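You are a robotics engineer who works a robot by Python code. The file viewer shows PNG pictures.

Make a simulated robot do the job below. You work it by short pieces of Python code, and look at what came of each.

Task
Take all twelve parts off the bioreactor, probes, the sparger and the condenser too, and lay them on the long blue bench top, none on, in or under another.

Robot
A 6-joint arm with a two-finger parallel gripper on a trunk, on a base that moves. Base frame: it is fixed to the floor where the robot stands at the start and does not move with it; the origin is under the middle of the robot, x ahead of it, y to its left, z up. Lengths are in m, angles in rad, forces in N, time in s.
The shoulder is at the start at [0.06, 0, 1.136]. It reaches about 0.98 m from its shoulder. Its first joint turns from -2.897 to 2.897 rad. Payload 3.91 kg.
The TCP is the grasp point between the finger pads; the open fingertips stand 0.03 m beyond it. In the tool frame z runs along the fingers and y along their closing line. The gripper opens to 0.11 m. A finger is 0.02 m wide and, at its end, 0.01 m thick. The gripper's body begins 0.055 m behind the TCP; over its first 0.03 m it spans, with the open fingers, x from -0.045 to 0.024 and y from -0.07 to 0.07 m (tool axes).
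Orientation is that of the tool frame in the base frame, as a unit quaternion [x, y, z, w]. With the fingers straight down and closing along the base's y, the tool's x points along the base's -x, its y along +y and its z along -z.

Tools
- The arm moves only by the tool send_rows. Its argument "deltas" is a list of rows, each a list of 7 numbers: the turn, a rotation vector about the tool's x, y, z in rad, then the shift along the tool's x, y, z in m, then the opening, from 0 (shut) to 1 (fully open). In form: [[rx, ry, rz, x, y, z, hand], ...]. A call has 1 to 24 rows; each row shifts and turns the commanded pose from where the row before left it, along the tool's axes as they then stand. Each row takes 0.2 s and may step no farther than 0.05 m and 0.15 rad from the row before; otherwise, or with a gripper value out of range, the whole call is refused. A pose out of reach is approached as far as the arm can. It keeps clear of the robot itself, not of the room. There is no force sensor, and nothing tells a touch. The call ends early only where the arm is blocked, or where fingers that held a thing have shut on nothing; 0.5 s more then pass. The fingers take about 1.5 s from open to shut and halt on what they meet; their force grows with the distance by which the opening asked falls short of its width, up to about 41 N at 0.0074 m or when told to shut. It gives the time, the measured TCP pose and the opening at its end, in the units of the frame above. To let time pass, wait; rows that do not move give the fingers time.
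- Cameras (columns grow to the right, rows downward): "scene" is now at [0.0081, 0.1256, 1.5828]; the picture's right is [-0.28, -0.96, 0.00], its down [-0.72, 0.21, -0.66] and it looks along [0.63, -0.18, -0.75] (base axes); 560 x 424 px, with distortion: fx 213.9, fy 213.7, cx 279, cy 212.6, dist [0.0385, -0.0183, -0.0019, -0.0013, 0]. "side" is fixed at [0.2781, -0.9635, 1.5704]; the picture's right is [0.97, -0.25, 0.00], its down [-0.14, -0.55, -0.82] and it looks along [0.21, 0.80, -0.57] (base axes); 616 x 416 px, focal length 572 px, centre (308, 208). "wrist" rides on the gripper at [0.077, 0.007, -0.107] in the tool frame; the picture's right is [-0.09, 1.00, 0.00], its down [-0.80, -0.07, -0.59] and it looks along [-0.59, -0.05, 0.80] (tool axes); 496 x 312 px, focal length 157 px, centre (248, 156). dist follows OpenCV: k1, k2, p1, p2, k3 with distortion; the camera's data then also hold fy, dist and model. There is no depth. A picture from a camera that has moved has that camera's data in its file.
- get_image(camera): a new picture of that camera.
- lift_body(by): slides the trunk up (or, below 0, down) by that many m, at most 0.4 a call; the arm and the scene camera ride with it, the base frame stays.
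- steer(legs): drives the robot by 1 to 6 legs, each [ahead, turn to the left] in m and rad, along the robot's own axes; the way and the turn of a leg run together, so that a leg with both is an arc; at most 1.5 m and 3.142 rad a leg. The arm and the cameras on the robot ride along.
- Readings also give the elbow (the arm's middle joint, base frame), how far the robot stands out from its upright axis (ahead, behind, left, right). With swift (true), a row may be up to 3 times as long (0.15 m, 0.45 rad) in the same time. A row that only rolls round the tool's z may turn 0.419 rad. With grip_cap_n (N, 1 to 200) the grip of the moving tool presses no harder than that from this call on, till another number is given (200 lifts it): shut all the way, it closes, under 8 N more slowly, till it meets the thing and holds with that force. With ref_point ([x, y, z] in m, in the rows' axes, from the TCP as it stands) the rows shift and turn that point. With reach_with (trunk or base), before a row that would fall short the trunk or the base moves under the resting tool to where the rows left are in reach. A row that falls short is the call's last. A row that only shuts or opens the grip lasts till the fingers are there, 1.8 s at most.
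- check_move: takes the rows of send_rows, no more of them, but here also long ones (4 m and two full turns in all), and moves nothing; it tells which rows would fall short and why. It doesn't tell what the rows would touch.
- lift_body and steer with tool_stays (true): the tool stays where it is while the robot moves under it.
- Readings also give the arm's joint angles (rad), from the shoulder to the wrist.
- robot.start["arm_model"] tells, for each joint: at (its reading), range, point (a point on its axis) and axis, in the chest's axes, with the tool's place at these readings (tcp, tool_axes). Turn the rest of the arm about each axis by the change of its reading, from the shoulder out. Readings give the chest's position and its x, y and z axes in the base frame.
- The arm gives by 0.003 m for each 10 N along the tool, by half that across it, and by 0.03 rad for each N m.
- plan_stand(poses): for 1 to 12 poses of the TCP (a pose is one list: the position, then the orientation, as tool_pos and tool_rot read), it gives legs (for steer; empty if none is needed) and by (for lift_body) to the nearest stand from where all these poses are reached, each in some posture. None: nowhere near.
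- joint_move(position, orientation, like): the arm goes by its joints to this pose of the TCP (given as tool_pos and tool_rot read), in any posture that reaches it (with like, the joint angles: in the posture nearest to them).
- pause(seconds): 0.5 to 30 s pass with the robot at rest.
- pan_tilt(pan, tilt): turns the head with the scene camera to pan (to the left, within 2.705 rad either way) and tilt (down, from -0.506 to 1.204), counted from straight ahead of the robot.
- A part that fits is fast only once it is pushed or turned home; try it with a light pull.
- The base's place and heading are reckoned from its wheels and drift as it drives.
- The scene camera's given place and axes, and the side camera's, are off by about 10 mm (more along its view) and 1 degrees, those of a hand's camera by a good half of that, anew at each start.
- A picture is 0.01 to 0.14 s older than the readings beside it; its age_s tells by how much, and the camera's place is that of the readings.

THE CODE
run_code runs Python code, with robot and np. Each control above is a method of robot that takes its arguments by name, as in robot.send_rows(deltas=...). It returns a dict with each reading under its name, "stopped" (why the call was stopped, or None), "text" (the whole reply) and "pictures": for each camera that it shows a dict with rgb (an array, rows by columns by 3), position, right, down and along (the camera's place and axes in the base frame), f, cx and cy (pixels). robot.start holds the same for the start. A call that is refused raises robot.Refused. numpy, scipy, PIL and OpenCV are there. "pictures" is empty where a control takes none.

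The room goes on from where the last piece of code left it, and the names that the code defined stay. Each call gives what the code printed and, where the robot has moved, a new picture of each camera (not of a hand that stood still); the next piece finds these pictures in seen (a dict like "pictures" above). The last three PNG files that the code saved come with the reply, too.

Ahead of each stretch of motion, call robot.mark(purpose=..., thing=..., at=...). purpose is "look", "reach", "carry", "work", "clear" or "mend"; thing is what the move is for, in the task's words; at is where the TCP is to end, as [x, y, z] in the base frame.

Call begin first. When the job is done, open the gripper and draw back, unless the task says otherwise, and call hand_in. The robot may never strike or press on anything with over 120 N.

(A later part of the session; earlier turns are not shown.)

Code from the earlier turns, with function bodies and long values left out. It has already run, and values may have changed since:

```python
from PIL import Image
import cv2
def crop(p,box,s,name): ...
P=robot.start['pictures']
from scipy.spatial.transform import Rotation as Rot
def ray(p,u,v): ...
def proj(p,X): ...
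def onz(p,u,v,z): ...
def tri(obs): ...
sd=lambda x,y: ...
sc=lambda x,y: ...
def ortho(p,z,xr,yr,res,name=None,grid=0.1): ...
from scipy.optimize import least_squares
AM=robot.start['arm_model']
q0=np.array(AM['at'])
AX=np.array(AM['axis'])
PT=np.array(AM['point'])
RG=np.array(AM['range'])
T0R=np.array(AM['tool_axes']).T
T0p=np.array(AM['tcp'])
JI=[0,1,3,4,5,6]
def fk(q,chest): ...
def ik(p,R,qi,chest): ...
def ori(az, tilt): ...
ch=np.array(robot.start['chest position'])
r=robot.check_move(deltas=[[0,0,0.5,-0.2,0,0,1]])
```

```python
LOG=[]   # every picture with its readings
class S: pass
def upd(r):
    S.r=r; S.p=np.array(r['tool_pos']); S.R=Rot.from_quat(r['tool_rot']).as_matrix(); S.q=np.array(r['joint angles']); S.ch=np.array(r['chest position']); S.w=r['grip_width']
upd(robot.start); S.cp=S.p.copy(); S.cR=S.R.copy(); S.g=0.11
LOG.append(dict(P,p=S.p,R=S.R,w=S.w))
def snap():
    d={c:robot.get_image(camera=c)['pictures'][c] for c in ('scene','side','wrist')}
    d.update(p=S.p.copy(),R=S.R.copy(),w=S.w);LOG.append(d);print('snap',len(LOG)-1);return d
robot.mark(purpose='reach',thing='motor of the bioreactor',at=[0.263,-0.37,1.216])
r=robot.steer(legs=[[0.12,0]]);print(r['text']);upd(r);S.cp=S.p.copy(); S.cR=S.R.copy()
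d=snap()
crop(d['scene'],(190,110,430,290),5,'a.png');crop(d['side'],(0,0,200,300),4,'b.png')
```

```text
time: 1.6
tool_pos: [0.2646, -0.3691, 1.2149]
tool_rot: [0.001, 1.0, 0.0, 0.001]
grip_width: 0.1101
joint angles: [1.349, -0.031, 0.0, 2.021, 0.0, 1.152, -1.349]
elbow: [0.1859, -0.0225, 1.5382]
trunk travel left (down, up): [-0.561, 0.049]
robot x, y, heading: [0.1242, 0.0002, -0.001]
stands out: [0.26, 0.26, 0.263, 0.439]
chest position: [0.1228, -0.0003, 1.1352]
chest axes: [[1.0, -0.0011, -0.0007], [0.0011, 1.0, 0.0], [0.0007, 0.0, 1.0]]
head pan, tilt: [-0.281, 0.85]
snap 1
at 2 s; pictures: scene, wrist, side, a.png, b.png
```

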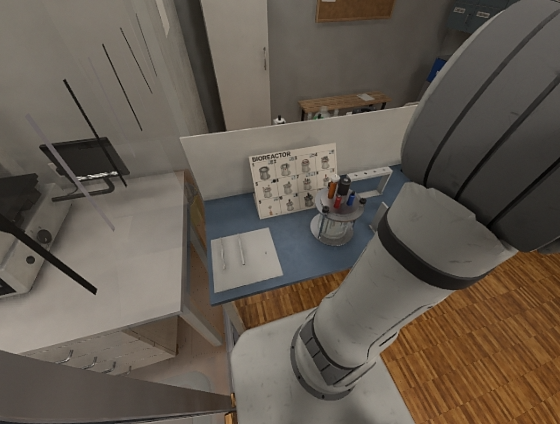

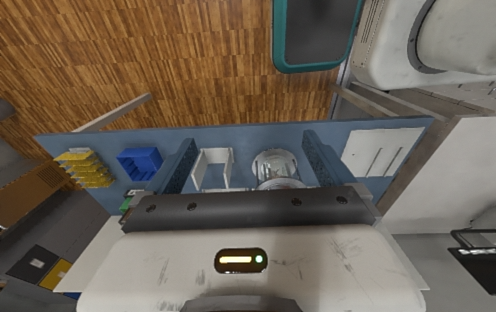

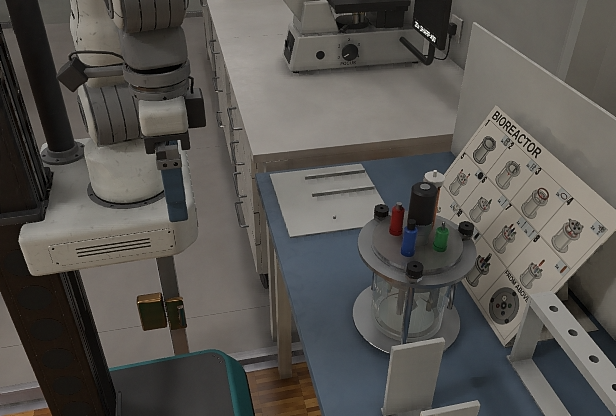

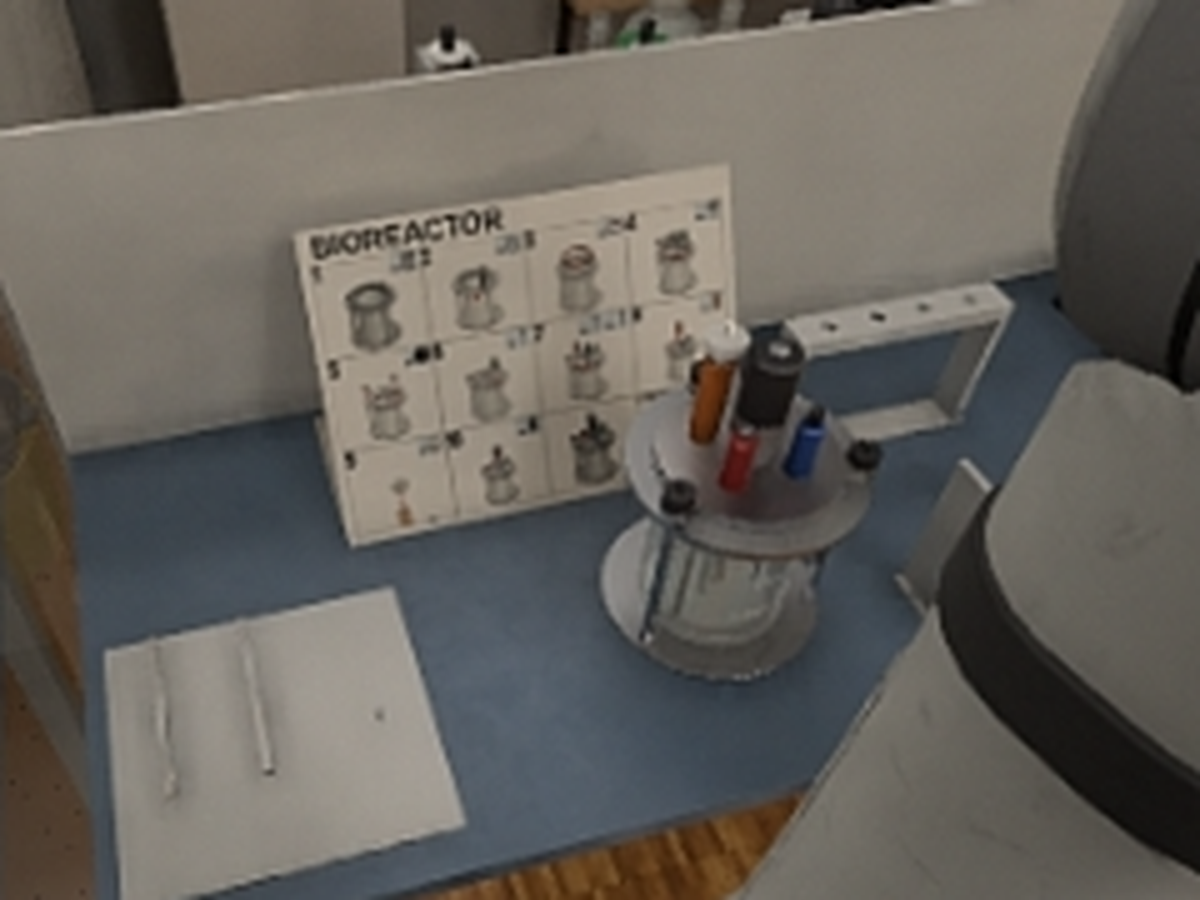

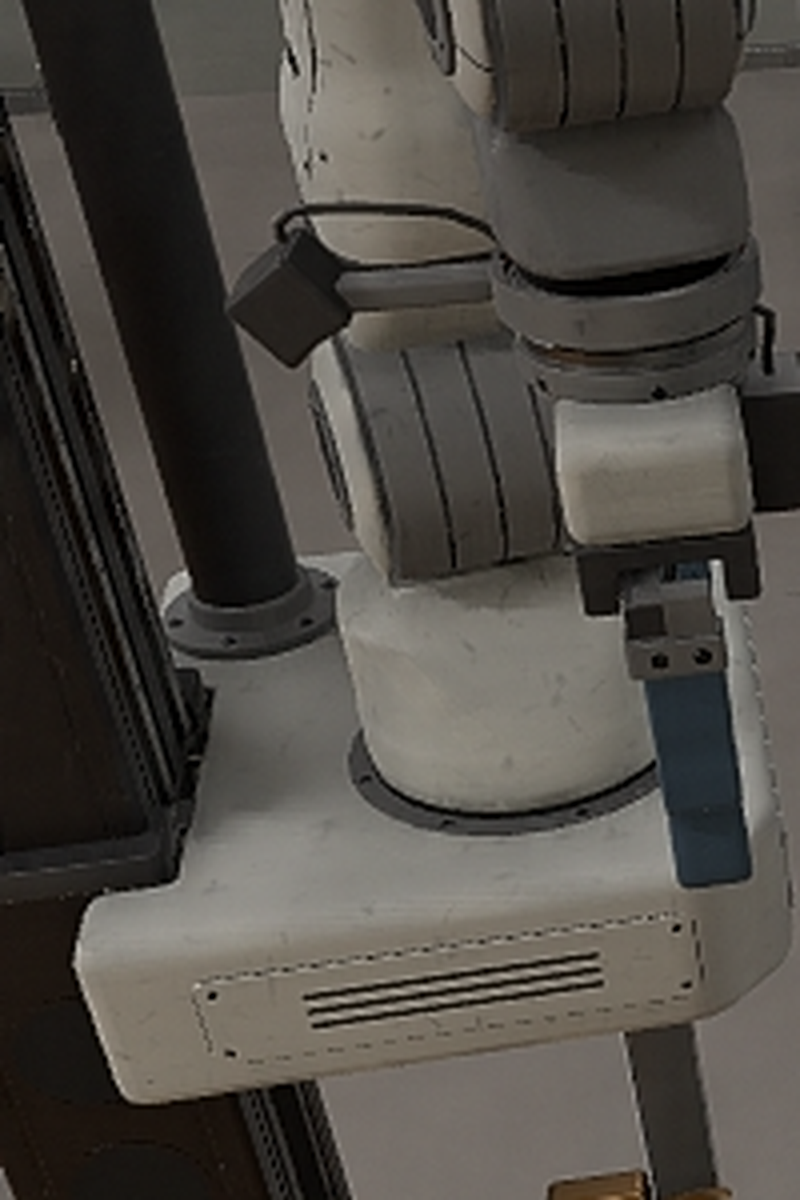

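```python
def rv(Ra,Rb): return Rot.from_matrix(Ra.T@Rb).as_rotvec()
def plan(wps,start=None):
    """wps: (pos,R,opening m,step m per row,blend) ; returns list of (p,R,g) rows on a rounded path with eased speed"""
    p,R,g=start or (S.cp,S.cR,S.g)
    segs=[]
    for w in wps:
        p2=p if w[0] is None else np.array(w[0],float);R2=R if w[1] is None else w[1];g2=g if w[2] is None else w[2]
        v=w[3] if len(w)>3 else 0.04; b=w[4] if len(w)>4 else 0.04
        dr=rv(R,R2);L=max(np.linalg.norm(p2-p),np.linalg.norm(dr)*0.3,abs(g2-g)*1.0,1e-5)
        segs.append(dict(dp=p2-p,dr=dr,dg=g2-g,L=L,v=v,b=b));p,R,g=p2,R2,g2
    cum=np.r_[0,np.cumsum([s['L'] for s in segs])];n=len(segs)
    B=[0]+[min(segs[i]['b'],segs[i]['L']/2,segs[i+1]['L']/2) for i in range(n-1)]+[0]
    def ramp(x,b): return max(x,0) if abs(x)>=b else (x+b)**2/(4*b)
    def at(s):
        p,R,g=start or (S.cp,S.cR,S.g)
        for i,sg in enumerate(segs):
            f=(ramp(s-cum[i],B[i])-ramp(s-cum[i+1],B[i+1]))/sg['L']
            p=p+f*sg['dp'];R=R@Rot.from_rotvec(f*sg['dr']).as_matrix();g=g+f*sg['dg']
        return p,R,g
    ss=np.linspace(0,cum[-1],1500);ds=ss[1];v=np.array([segs[min(n-1,np.searchsorted(cum,s,'right')-1)]['v'] for s in ss]);acc=0.014
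    v[0]=v[-1]=0
    for i in range(1,len(v)): v[i]=min(v[i],np.sqrt(v[i-1]**2+2*acc*ds))
    for i in range(len(v)-2,-1,-1): v[i]=min(v[i],np.sqrt(v[i+1]**2+2*acc*0.6*ds))
    t=np.r_[0,np.cumsum(2*ds/(v[1:]+v[:-1]))];N=max(1,int(np.ceil(t[-1])))
    return [at(np.interp(t[-1]*k/N,t,ss)) for k in range(1,N+1)]
def rows_of(path,start=None):
    p,R,g=start or (S.cp,S.cR,S.g);out=[]
    for p2,R2,g2 in path:
        out.append([float(x) for x in np.r_[rv(R,R2),R.T@(p2-p),np.clip(g2/0.11,0,1)]]);p,R=p2,R2
    return out
def sim(path,q=None,show=False):
    q=S.q.copy() if q is None else q;Q=[];worst=0
    for p,R,g in path:
        q2,e=ik(p,R,q,S.ch);worst=max(worst,e);Q.append(q2);q=q2
    Q=np.array(Q);print('rows',len(path),'ik err %.4f'%worst,'maxstep',np.abs(np.diff(Q,axis=0)).max(0)[JI].round(2) if len(Q)>1 else 0,'min|q5| %.2f'%np.abs(Q[:,5]).min(),'end',Q[-1][JI].round(2))
    if show: print(Q[:,JI].round(2))
    return Q
def run(path,**kw):
    rows=rows_of(path);n=len(rows);k=int(np.ceil(n/24));cuts=[round(n*i/k) for i in range(k+1)]
    for a,b in zip(cuts[:-1],cuts[1:]):
        r=robot.send_rows(deltas=rows[a:b],**kw);upd(r);S.cp,S.cR,S.g=path[b-1]
        if r['stopped']:
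            print('STOPPED',r['text']);raise RuntimeError(r['stopped'])
    print('t',r['time'],'at',S.p,'err mm',((S.p-S.cp)*1000).round(1),'rot',(S.cR@rv(S.cR,S.R)).round(3),'w',S.w)
    return r
def go(*wps,**kw): return run(plan(wps),**kw)
def grip(g,n=1,**kw): return run([(S.cp,S.cR,g)]*n,**kw)
R1=ori(45,45);gp=np.array([0.645,-0.270,1.06])
pre=gp-R1[:,2]*0.085
path=plan([(pre-R1[:,2]*0.06,R1,0.075),(pre,R1,0.07,0.03)]);sim(path)
robot.mark(purpose='reach',thing='motor',at=list(pre))
r=run(path);print(r['text']);d=snap()
crop(d['wrist'],(98,0,398,200),5,'a.png');crop(d['side'],(250,60,520,330),5,'b.png')
```

```text
rows 14 ik err 0.0000 maxstep [0.04 0.07 0.06 0.1  0.04 0.1 ] min|q5| 1.15 end [ 0.92  0.47  1.8   0.86  1.18 -2.18]
t 4.9 at [ 0.6019 -0.3121  1.1193] err mm [-0.6  0.4 -0.8] rot [-0.002  0.006  0.001] w 0.0709
time: 4.9
tool_pos: [0.6019, -0.3121, 1.1193]
tool_rot: [-0.354, 0.855, 0.147, 0.351]
grip_width: 0.0709
joint angles: [0.913, 0.473, 0.0, 1.796, 0.855, 1.175, -2.171]
elbow: [0.3137, -0.1691, 1.4746]
joints allow a turn about the tool's z of: [5.061, -0.698]
trunk travel left (down, up): [-0.561, 0.049]
robot x, y, heading: [0.1242, 0.0002, -0.001]
stands out: [0.534, 0.26, 0.263, 0.468]
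chest position: [0.1223, -0.0002, 1.1352]
chest axes: [[1.0, -0.0012, -0.0002], [0.0012, 1.0, 0.0], [0.0002, 0.0, 1.0]]
head pan, tilt: [-0.281, 0.85]
snap 2
at 5 s; pictures: scene, wrist, side, a.png, b.png
```

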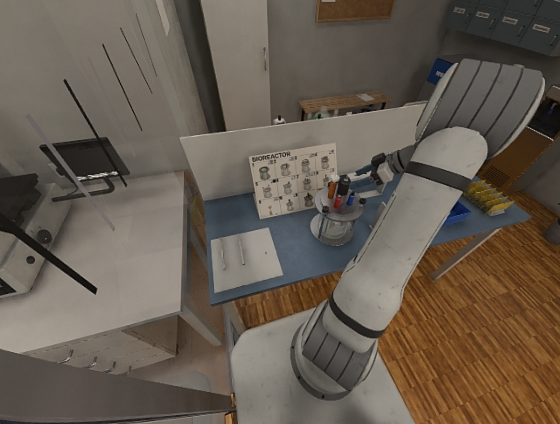

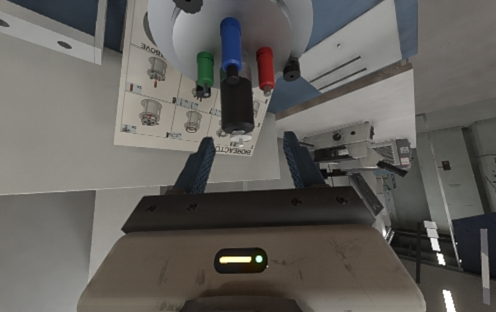

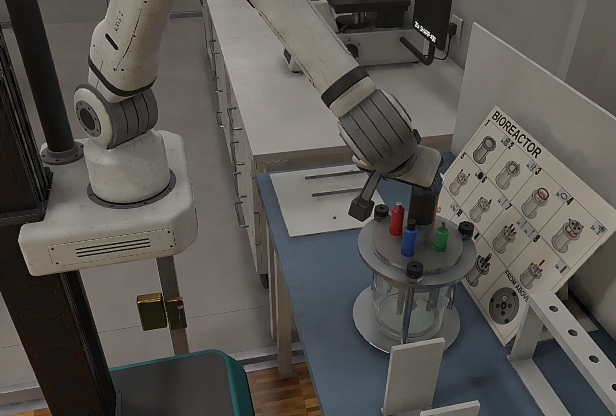

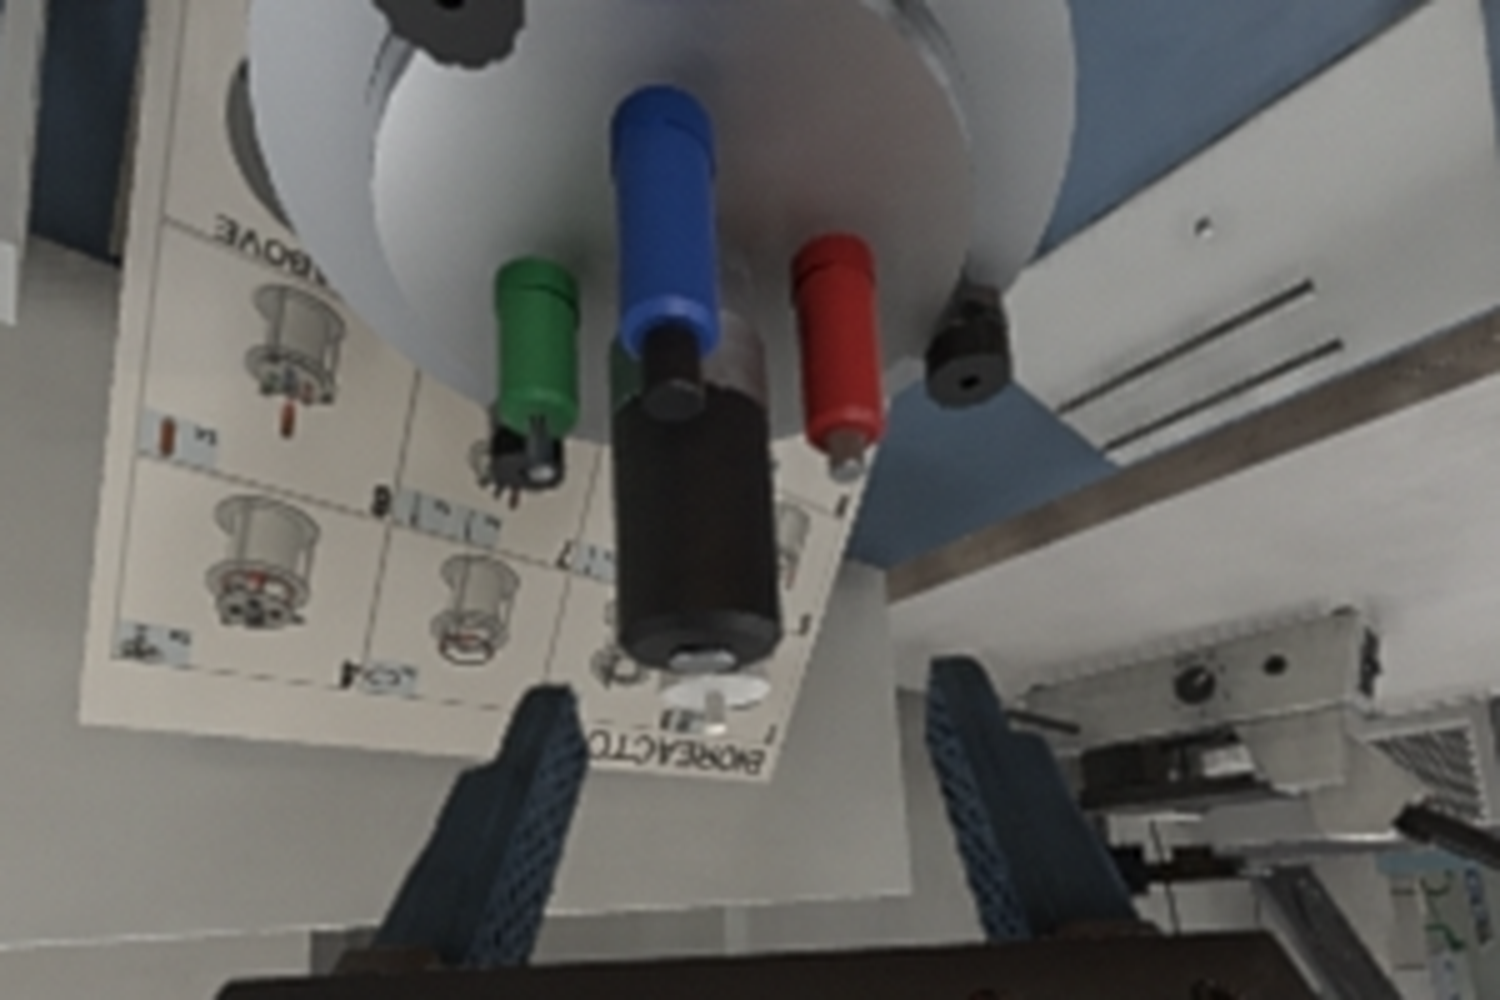

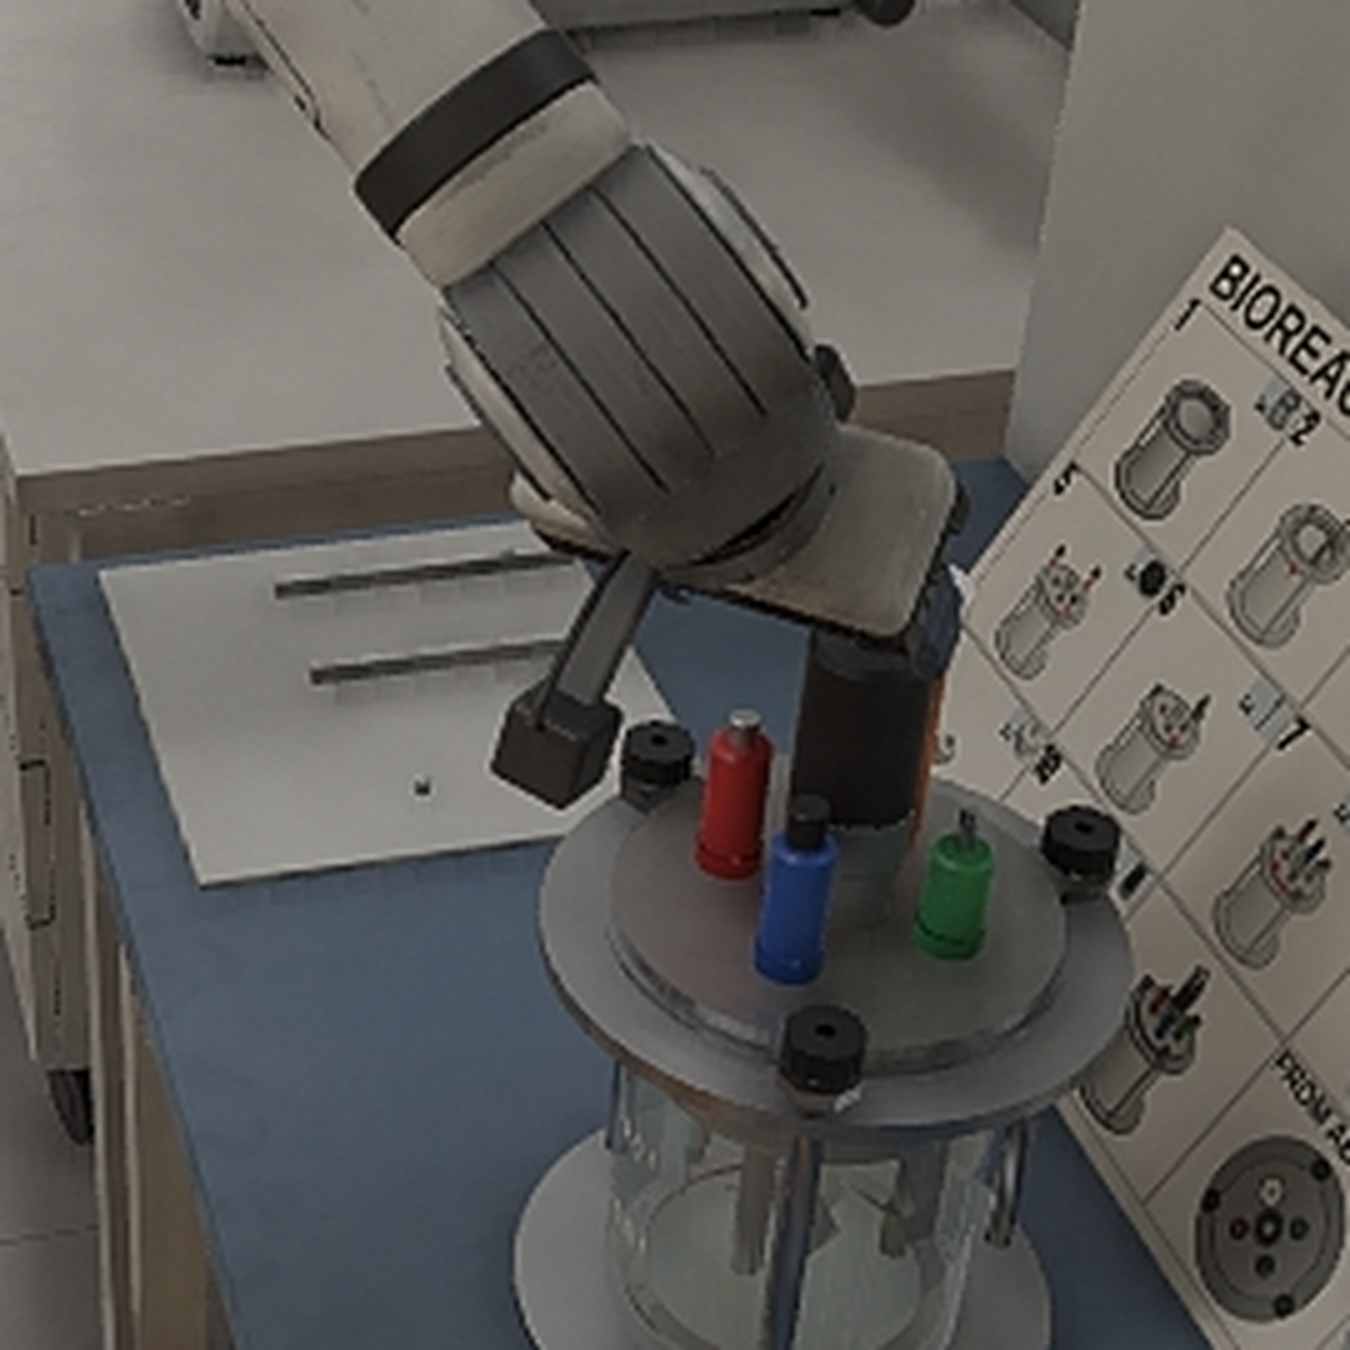

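```python
crop(LOG[1]['wrist'],(170,100,450,200),6,'a.png');crop(LOG[0]['side'],(245,150,405,250),9,'b.png');crop(LOG[2]['wrist'],(0,0,200,160),7,'c.png')
for i in range(3):
    p=LOG[i]['wrist'];R=LOG[i]['R'];print(R.T@(p['position']-LOG[i]['p']),R.T@p['right'],R.T@p['along'], LOG[i]['scene']['position'],LOG[i]['scene']['along'],LOG[i]['side']['position'])
```

```text
[ 0.0786  0.0081 -0.107 ] [-0.0879  0.9961 -0.    ] [-0.5913 -0.0521  0.8048] [0.0081 0.1256 1.5828] [ 0.6337 -0.1824 -0.7518] [ 0.2781 -0.9635  1.5704]
[ 0.0781  0.0059 -0.1055] [-0.0871  0.9962 -0.0009] [-0.5897 -0.0508  0.8061] [0.1306 0.1261 1.5828] [ 0.633  -0.1831 -0.7522] [ 0.2781 -0.9635  1.5704]
[ 0.0762  0.0058 -0.1059] [-0.0888  0.9961 -0.0001] [-0.5912 -0.0526  0.8048] [0.1298 0.1261 1.5828] [ 0.6333 -0.1832 -0.7519] [ 0.2781 -0.9635  1.5704]
at 5 s; pictures: a.png, b.png, c.png
```

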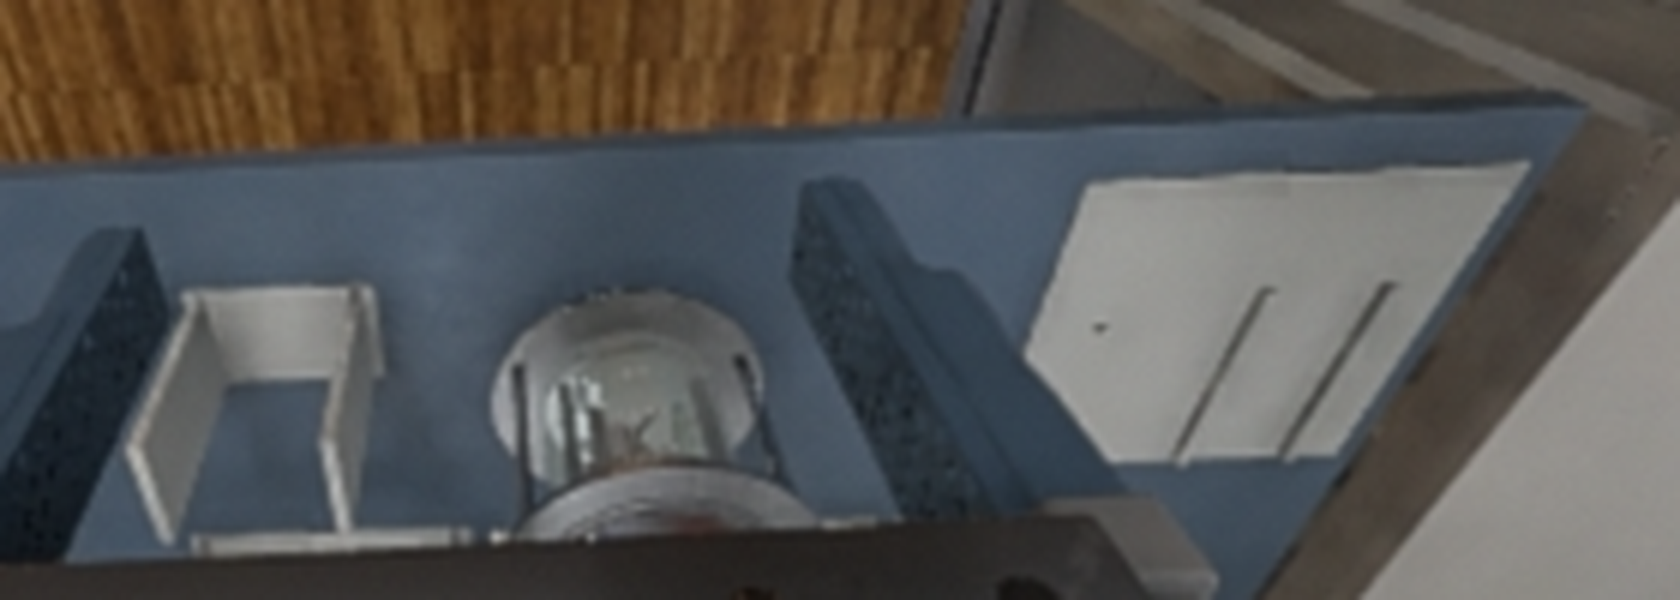

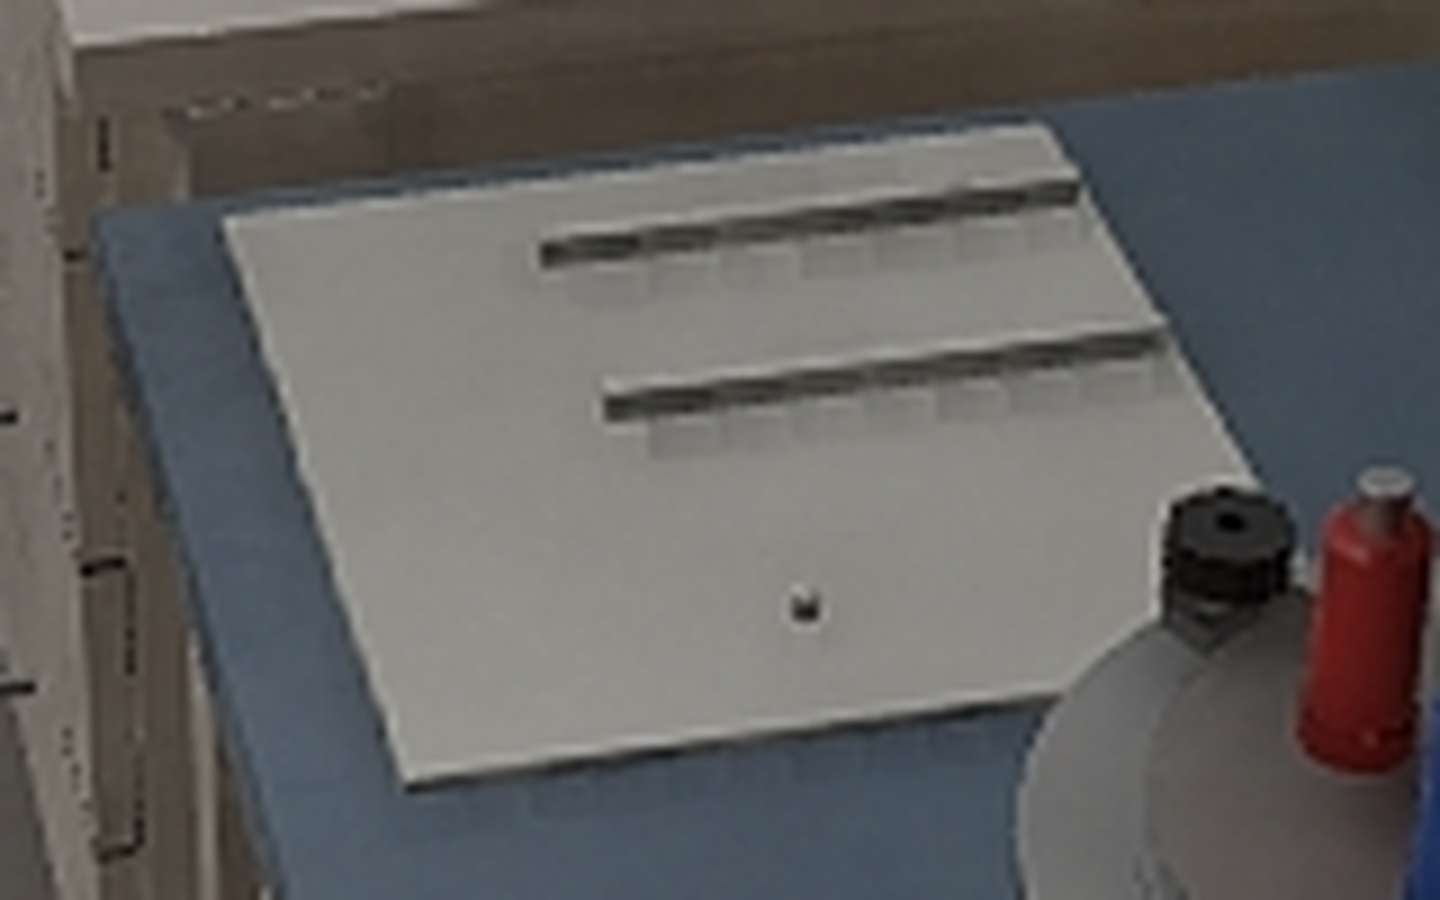

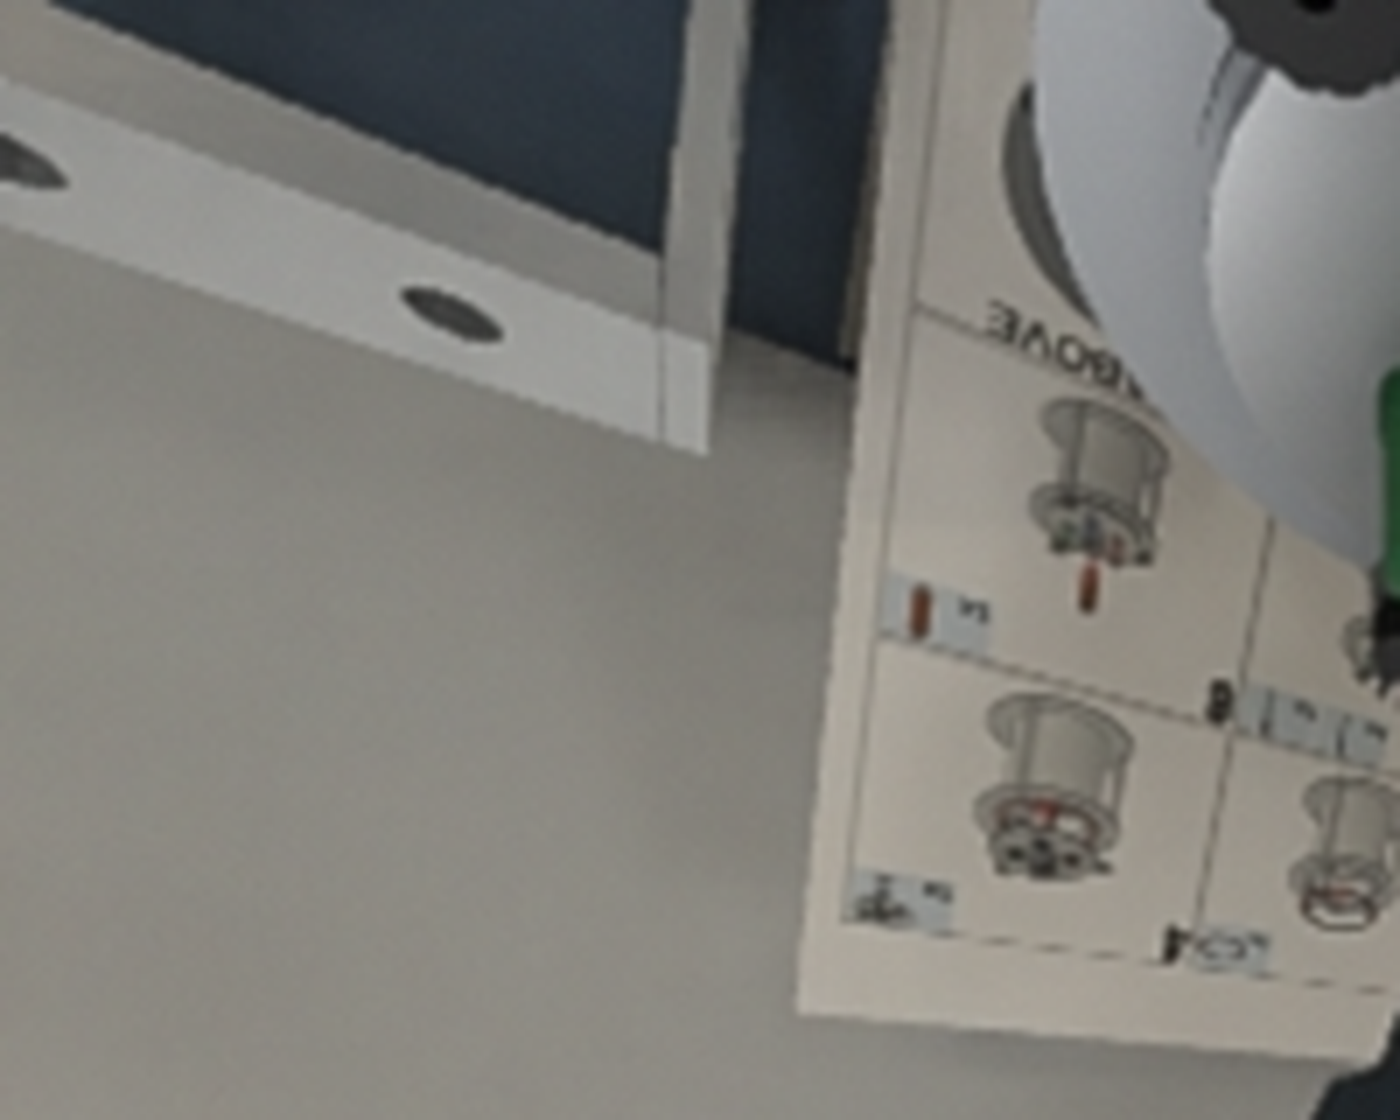

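```python
WC=np.array([0.077,0.007,-0.107]);wr=np.array([-0.0879,0.9961,0]);wa=np.array([-0.591,-0.0521,0.805]);wa/=np.linalg.norm(wa);wr-=wa*(wr@wa);wr/=np.linalg.norm(wr)
WR=np.stack([wr,np.cross(wa,wr),wa],1)
def camR(p): 
    U,_,V=np.linalg.svd(np.stack([p['right'],p['down'],p['along']],1));return U@V
def toolpose(i):
    d=LOG[i]
    if 'tp' not in d:
        Rc=camR(d['wrist'])@WR.T;R=Rot.from_matrix([Rc,d['R']]).mean().as_matrix()
        ps=[d['p'],d['wrist']['position']-R@WC]+([d['fk'],d['fk']] if 'fk' in d else [])
        d['tp']=(np.mean(ps,0),R)
    return d['tp']
CAL=np.zeros(21)
def cam(i,c,x=None):
    x=CAL if x is None else x;i=i%len(LOG);d=LOG[i];p=dict(d[c])
    if c=='wrist':
        tp,tR=toolpose(i);pos=tp+tR@(WC+x[0:3]);R=tR@Rot.from_rotvec(x[3:6]).as_matrix()@WR
    else:
        o=6 if c=='side' else 12;pos=p['position']+x[o:o+3];R=camR(p)@Rot.from_rotvec(x[o+3:o+6]).as_matrix()
    if i==0 and c!='side':
        Z=Rot.from_rotvec([0,0,x[20]]).as_matrix();pos=Z@pos+[x[18],x[19],0];R=Z@R
    p.update(position=pos,right=R[:,0],down=R[:,1],along=R[:,2]);return p
OBS=[];TOBS=[]
def add(i,c,x0,y0,s,**k):
    for n,(x,y) in k.items(): OBS.append((i,c,n,x0+x/s,y0+y/s))
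def addt(i,c,x0,y0,s,pt,xy): TOBS.append((i,c,np.array(pt),x0+xy[0]/s,y0+xy[1]/s))
add(0,'side',340,160,7,motor=(595,185),nutL=(291,336),nutR=(526,742),nutB=(886,459),filt=(667,75),blue=(504,428),red=(412,303),green=(725,437))
add(0,'side',430,200,7,h1=(866,762),h2=(1000,927),g48=(762,228))
add(0,'side',430,100,7,cTL=(459,36))
add(0,'side',330,90,4,uF=(247,1030),uB=(455,995),bBL=(484,246))
add(0,'side',245,150,9,bFL=(92,214),mFL=(222,218),mBL=(1043,122),mFR=(406,778),dot=(806,602),r1F=(603,392),r2F=(540,240))
add(0,'scene',190,110,5,motor=(705,257),nutL=(615,388),nutR=(789,355),cTL=(268,160),cTR=(672,102),dot=(345,606),h1=(768,254),h2=(812,246),uF=(930,425),uB=(886,369),mBL=(92,551),mFL=(109,772),mFR=(424,698),mBR=(361,496),bBL=(62,381))
add(1,'scene',190,110,5,motor=(781,351),nutL=(679,493),nutR=(866,452),cTL=(295,230),cTR=(728,165),dot=(379,714),h1=(829,326),h2=(879,317),uB=(966,462),mBL=(104,652),mFR=(464,825),mBR=(391,587),bBL=(73,456),red=(746,432))
add(1,'wrist',170,100,6,bFL=(1588,107),mFL=(1532,162),mFR=(1088,184),mBL=(1336,455),dot=(1102,328),uF=(326,441),r1F=(1272,291),r2F=(1394,285))
add(2,'wrist',98,0,5,motor=(702,659),nutL=(967,382),nutR=(451,-2),filt=(715,731),blue=(673,397),red=(848,469),green=(540,473),cTL=(771,780),cTR=(80,722),dot=(1204,227),r1F=(1313,290),r2F=(1343,348))
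add(2,'wrist',0,0,7,h1=(452,315),h2=(2,161),g48=(1230,730))
addt(1,'wrist',170,100,6,(0.01,-0.055,0.03),(138,227));addt(1,'wrist',170,100,6,(0.01,0.055,0.03),(803,181))
addt(1,'wrist',170,100,6,(-0.01,-0.055,0.03),(171,318));addt(1,'wrist',170,100,6,(-0.01,0.055,0.03),(789,274))
addt(2,'wrist',98,0,5,(0.01,-0.0355,0.03),(572,683));addt(2,'wrist',98,0,5,(0.01,0.0355,0.03),(932,658))
addt(0,'side',0,0,4,(0,-0.065,0.03),(259,948));addt(1,'side',0,0,4,(0,-0.065,0.03),(715,884))
SAMEZ=[['nutL','nutR','nutB'],['h1','h2'],['mFL','mBL','mFR','mBR'],['uF','uB'],['cTL','cTR'],['bFL','bBL'],['r1F','r2F']]
def ba(verbose=True):
    global CAL,PTS
    names=sorted({o[2] for o in OBS});ix={n:k for k,n in enumerate(names)}
    X0=np.array([tri([(cam(i,c),u,v) for i,c,m,u,v in OBS if m==n])[0] for n in names])
    keys=sorted({(o[0],o[1]) for o in OBS+TOBS})
    sig=np.r_[[.004]*3,[.008]*3,[.01]*3,[.015]*3,[.01]*3,[.015]*3,.003,.003,.004]
    def f(x):
        C={k:cam(*k,x) for k in keys};X=x[21:].reshape(-1,3);r=[]
        for i,c,n,u,v in OBS: r+=list((proj(C[i,c],X[ix[n]])[0]-[u,v])/0.4)
        for i,c,pt,u,v in TOBS:
            tp,tR=toolpose(i);W=tp+tR@pt
            if i==0: W=Rot.from_rotvec([0,0,x[20]]).apply(W)+[x[18],x[19],0]
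            r+=list((proj(C[i,c],W)[0]-[u,v])/0.6)
        for g in SAMEZ: r+=[(X[ix[a],2]-X[ix[g[0]],2])/0.0003 for a in g[1:]]
        return np.r_[r,x[:21]/sig]
    s=least_squares(f,np.r_[CAL,X0.ravel()],loss='soft_l1',f_scale=2,x_scale=0.01);CAL=s.x[:21];PTS=dict(zip(names,s.x[21:].reshape(-1,3)))
    sdv=np.sqrt(np.diag(np.linalg.inv(s.jac.T@s.jac)))
    print('cal',CAL,'rms',np.sqrt(np.mean(s.fun**2)))
    for k,o in enumerate(OBS+TOBS):
        if np.abs(s.fun[2*k:2*k+2]).max()>2.2: print('  big',o[:3],s.fun[2*k:2*k+2])
    if verbose:
        for n in names: print(n,PTS[n],sdv[21+3*ix[n]:24+3*ix[n]])
ba()
print('nut centre',(PTS['nutL']+PTS['nutR']+PTS['nutB'])/3)
```

```text
cal [ 0.0083  0.0002 -0.0016  0.0065 -0.004  -0.0086 -0.0032 -0.0165  0.0091
 -0.0148  0.0008 -0.0099 -0.0029  0.0078  0.011   0.006   0.0058  0.0092
 -0.0025 -0.0008 -0.0005] rms 0.5805173984150848
  big (1, 'wrist', array([-0.01 ,  0.055,  0.03 ])) [-0.4831  2.3235]
bBL [1.0207 0.2844 0.7738] [0.0031 0.004  0.003 ]
bFL [0.4634 0.2967 0.7739] [0.0017 0.0037 0.003 ]
blue [ 0.6223 -0.3104  1.03  ] [0.0019 0.0017 0.0017]
cTL [0.9569 0.0262 1.0424] [0.0023 0.0027 0.0013]
cTR [ 0.9477 -0.3968  1.0423] [0.004  0.0012 0.0013]
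dot [0.6079 0.0503 0.7836] [0.0013 0.0023 0.0024]
filt [ 0.6794 -0.2562  1.0853] [0.0019 0.0019 0.001 ]
g48 [ 0.8934 -0.2855  0.9383] [0.0028 0.0018 0.002 ]
green [ 0.6777 -0.3132  1.0216] [0.0019 0.0014 0.0014]
h1 [ 0.8094 -0.4597  0.9357] [0.0021 0.0008 0.0011]
h2 [ 0.8089 -0.5098  0.9358] [0.0022 0.0009 0.0011]
mBL [0.7484 0.2727 0.7795] [0.002  0.0033 0.0025]
mBR [0.7434 0.0033 0.7795] [0.0027 0.0025 0.0025]
mFL [0.4979 0.2779 0.7795] [0.0015 0.003  0.0025]
mFR [0.4919 0.0077 0.7795] [0.0013 0.002  0.0025]
motor [ 0.6506 -0.2831  1.0754] [0.0015 0.0013 0.0009]
nutB [ 0.74   -0.2856  0.9826] [0.002  0.0018 0.0013]
nutL [ 0.6155 -0.2015  0.9826] [0.0012 0.0016 0.0013]
nutR [ 0.6123 -0.3618  0.9827] [0.0013 0.0007 0.0013]
r1F [0.58   0.1505 0.7882] [0.0013 0.0032 0.0029]
r2F [0.5817 0.2304 0.7882] [0.0013 0.0035 0.0029]
red [ 0.6234 -0.2526  1.0258] [0.0014 0.0016 0.0013]
uB [ 0.6149 -0.4754  0.9361] [0.0016 0.001  0.0014]
uF [ 0.5348 -0.4724  0.936 ] [0.0013 0.0009 0.0014]
nut centre [ 0.6559 -0.283   0.9826]
at 5 s; pictures: none, as the robot has not moved
```

```python
CH=[S.ch.copy()]
def snap():
    d={c:robot.get_image(camera=c)['pictures'][c] for c in ('scene','side','wrist')}
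    d.update(p=S.p.copy(),R=S.R.copy(),w=S.w,cp=S.cp.copy(),cR=S.cR.copy(),q=S.q.copy(),ch=S.ch.copy());LOG.append(d)
    print('snap',len(LOG)-1,'fk-cmd mm',((fk(S.q,np.array([0.1225,0,S.ch[2]]))[0]-S.cp)*1000).round(1),'avg-cmd',((toolpose(len(LOG)-1)[0]-S.cp)*1000).round(1),'chest z',S.ch[2]);return d
def circ(c,r,n=(0,0,1),k=60):
    n=np.array(n,float);n/=np.linalg.norm(n);a=np.cross(n,[1,0,0] if abs(n[0])<.9 else [0,1,0]);a/=np.linalg.norm(a);b=np.cross(n,a);t=np.linspace(0,2*np.pi,k)[:,None]
    return np.array(c)+r*(np.cos(t)*a+np.sin(t)*b)
def show(i,c,box,s,name,curves=(),gain=1):
    p=cam(i,c);a=np.asarray(p['rgb']).astype(float)
    if gain!=1: a=255*(a/255)**(1/gain)
    im=np.array(Image.fromarray(a.astype(np.uint8)).crop(box).resize((int((box[2]-box[0])*s),int((box[3]-box[1])*s)),Image.LANCZOS))
    for cv in curves:
        uv=(proj(p,np.array(cv,float))-box[:2])*s
        if len(uv)==1: cv2.drawMarker(im,tuple(int(x) for x in uv[0]),(255,255,0),0,12,1)
        else: cv2.polylines(im,[(uv*16).astype(np.int32)],False,(255,255,0),1,cv2.LINE_AA,4)
    Image.fromarray(im).save(name)
C0=np.array([0.6506,-0.283,0]);Z=np.array([0,0,1.]);BZ=0.775
tcp=C0+Z*1.05-R1[:,2]*0.014
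robot.mark(purpose='reach',thing='motor',at=list(tcp))
go((tcp-R1[:,2]*0.04,R1,0.06,0.025),(tcp,R1,0.056,0.015));snap()
cs=[circ(C0+Z*z,0.019) for z in (1.072,1.01)]
show(-1,'wrist',(98,0,398,200),5,'a.png',cs);show(-1,'side',(300,100,520,320),5,'b.png',cs)
```

```text
t 6.8 at [ 0.6434 -0.2885  1.0601] err mm [-0.2  1.5  0.2] rot [-0.004 -0.001  0.002] w 0.0567
snap 3 fk-cmd mm [1.7 0.6 0.9] avg-cmd [-1.   0.7 -0.6] chest z 1.1359
at 7 s; pictures: scene, wrist, side, a.png, b.png
```

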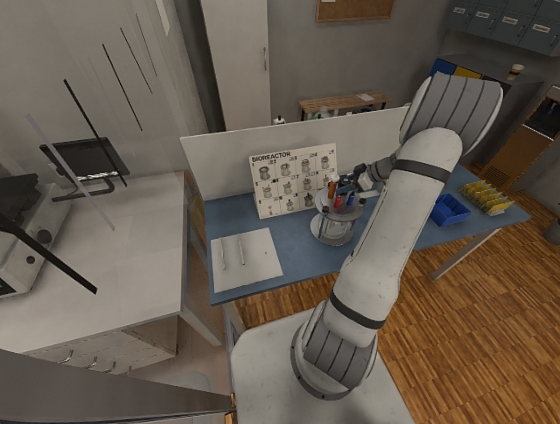

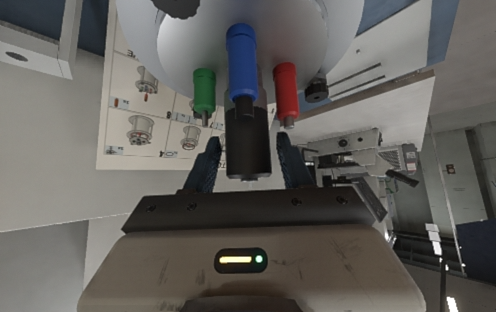

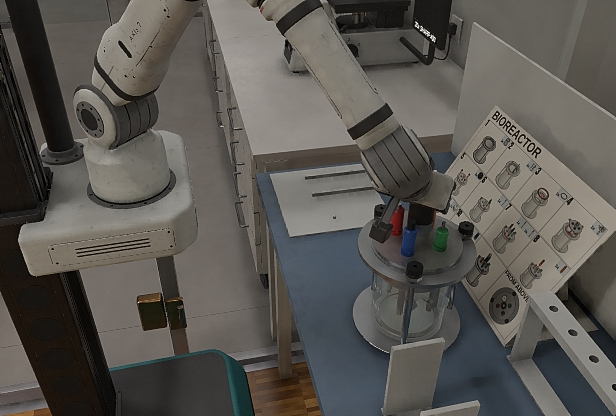

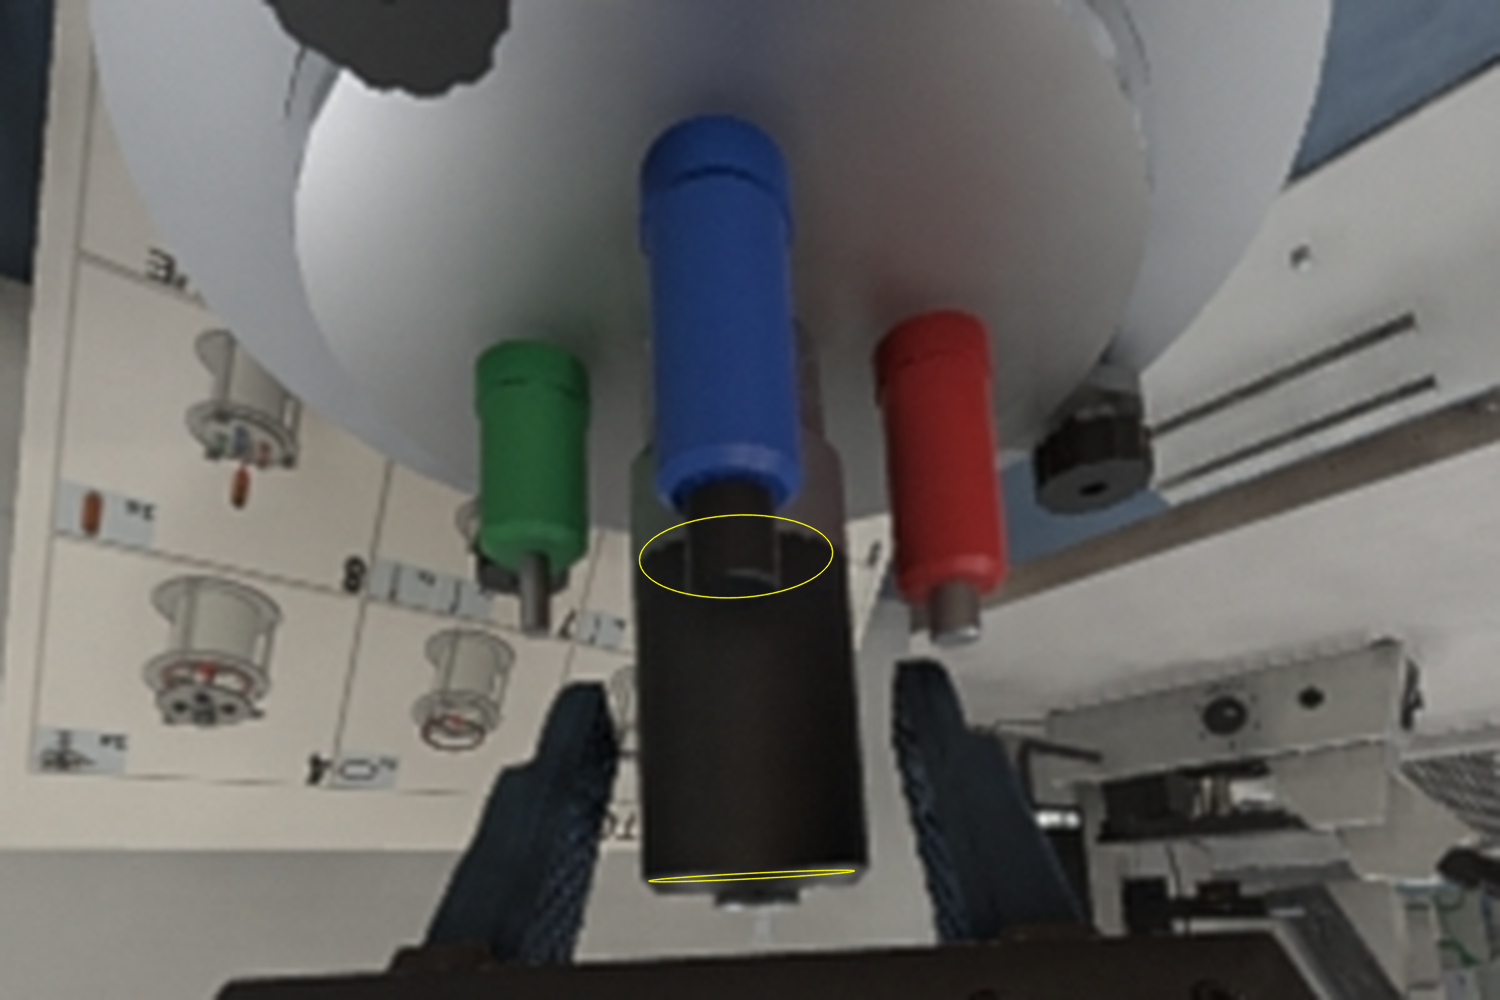

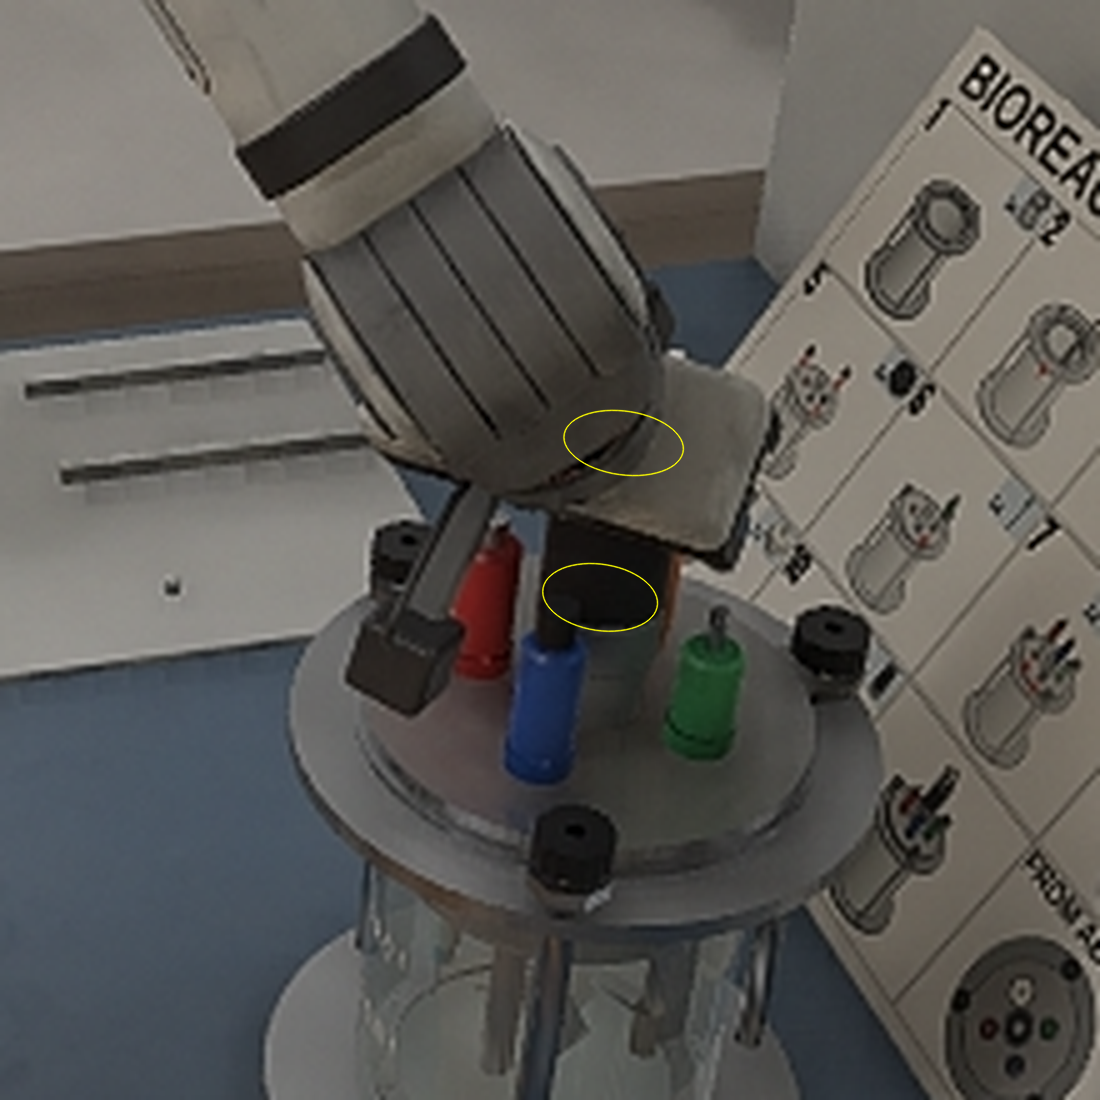

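```python
add(3,'wrist',98,0,5,nutL=(1093,488),red=(959,634),green=(536,629),dot=(1301,257),r1F=(1416,324),r2F=(1436,385),cTR=(-8,846))
robot.mark(purpose='work',thing='motor',at=list(S.cp+Z*0.007))
grip(0,grip_cap_n=30);snap()
go((S.cp+Z*0.007,None,None,0.003));snap()
show(-2,'wrist',(98,0,398,200),4,'a.png');show(-1,'wrist',(98,0,398,200),4,'b.png');show(-1,'side',(300,140,520,360),5,'c.png')
```

```text
t 8.7 at [ 0.643  -0.2902  1.0586] err mm [-0.6 -0.2 -1.3] rot [-0.002 -0.     0.003] w 0.042
snap 4 fk-cmd mm [ 1.1  1.3 -0.7] avg-cmd [-1.1 -0.1 -1.6] chest z 1.1359
t 9.6 at [ 0.6446 -0.2897  1.0674] err mm [1.  0.3 0.5] rot [-0.003  0.    -0.   ] w 0.042
snap 5 fk-cmd mm [1.5 0.5 0.4] avg-cmd [0.5 0.  0.1] chest z 1.1359
at 10 s; pictures: scene, wrist, side, a.png, b.png, c.png
```

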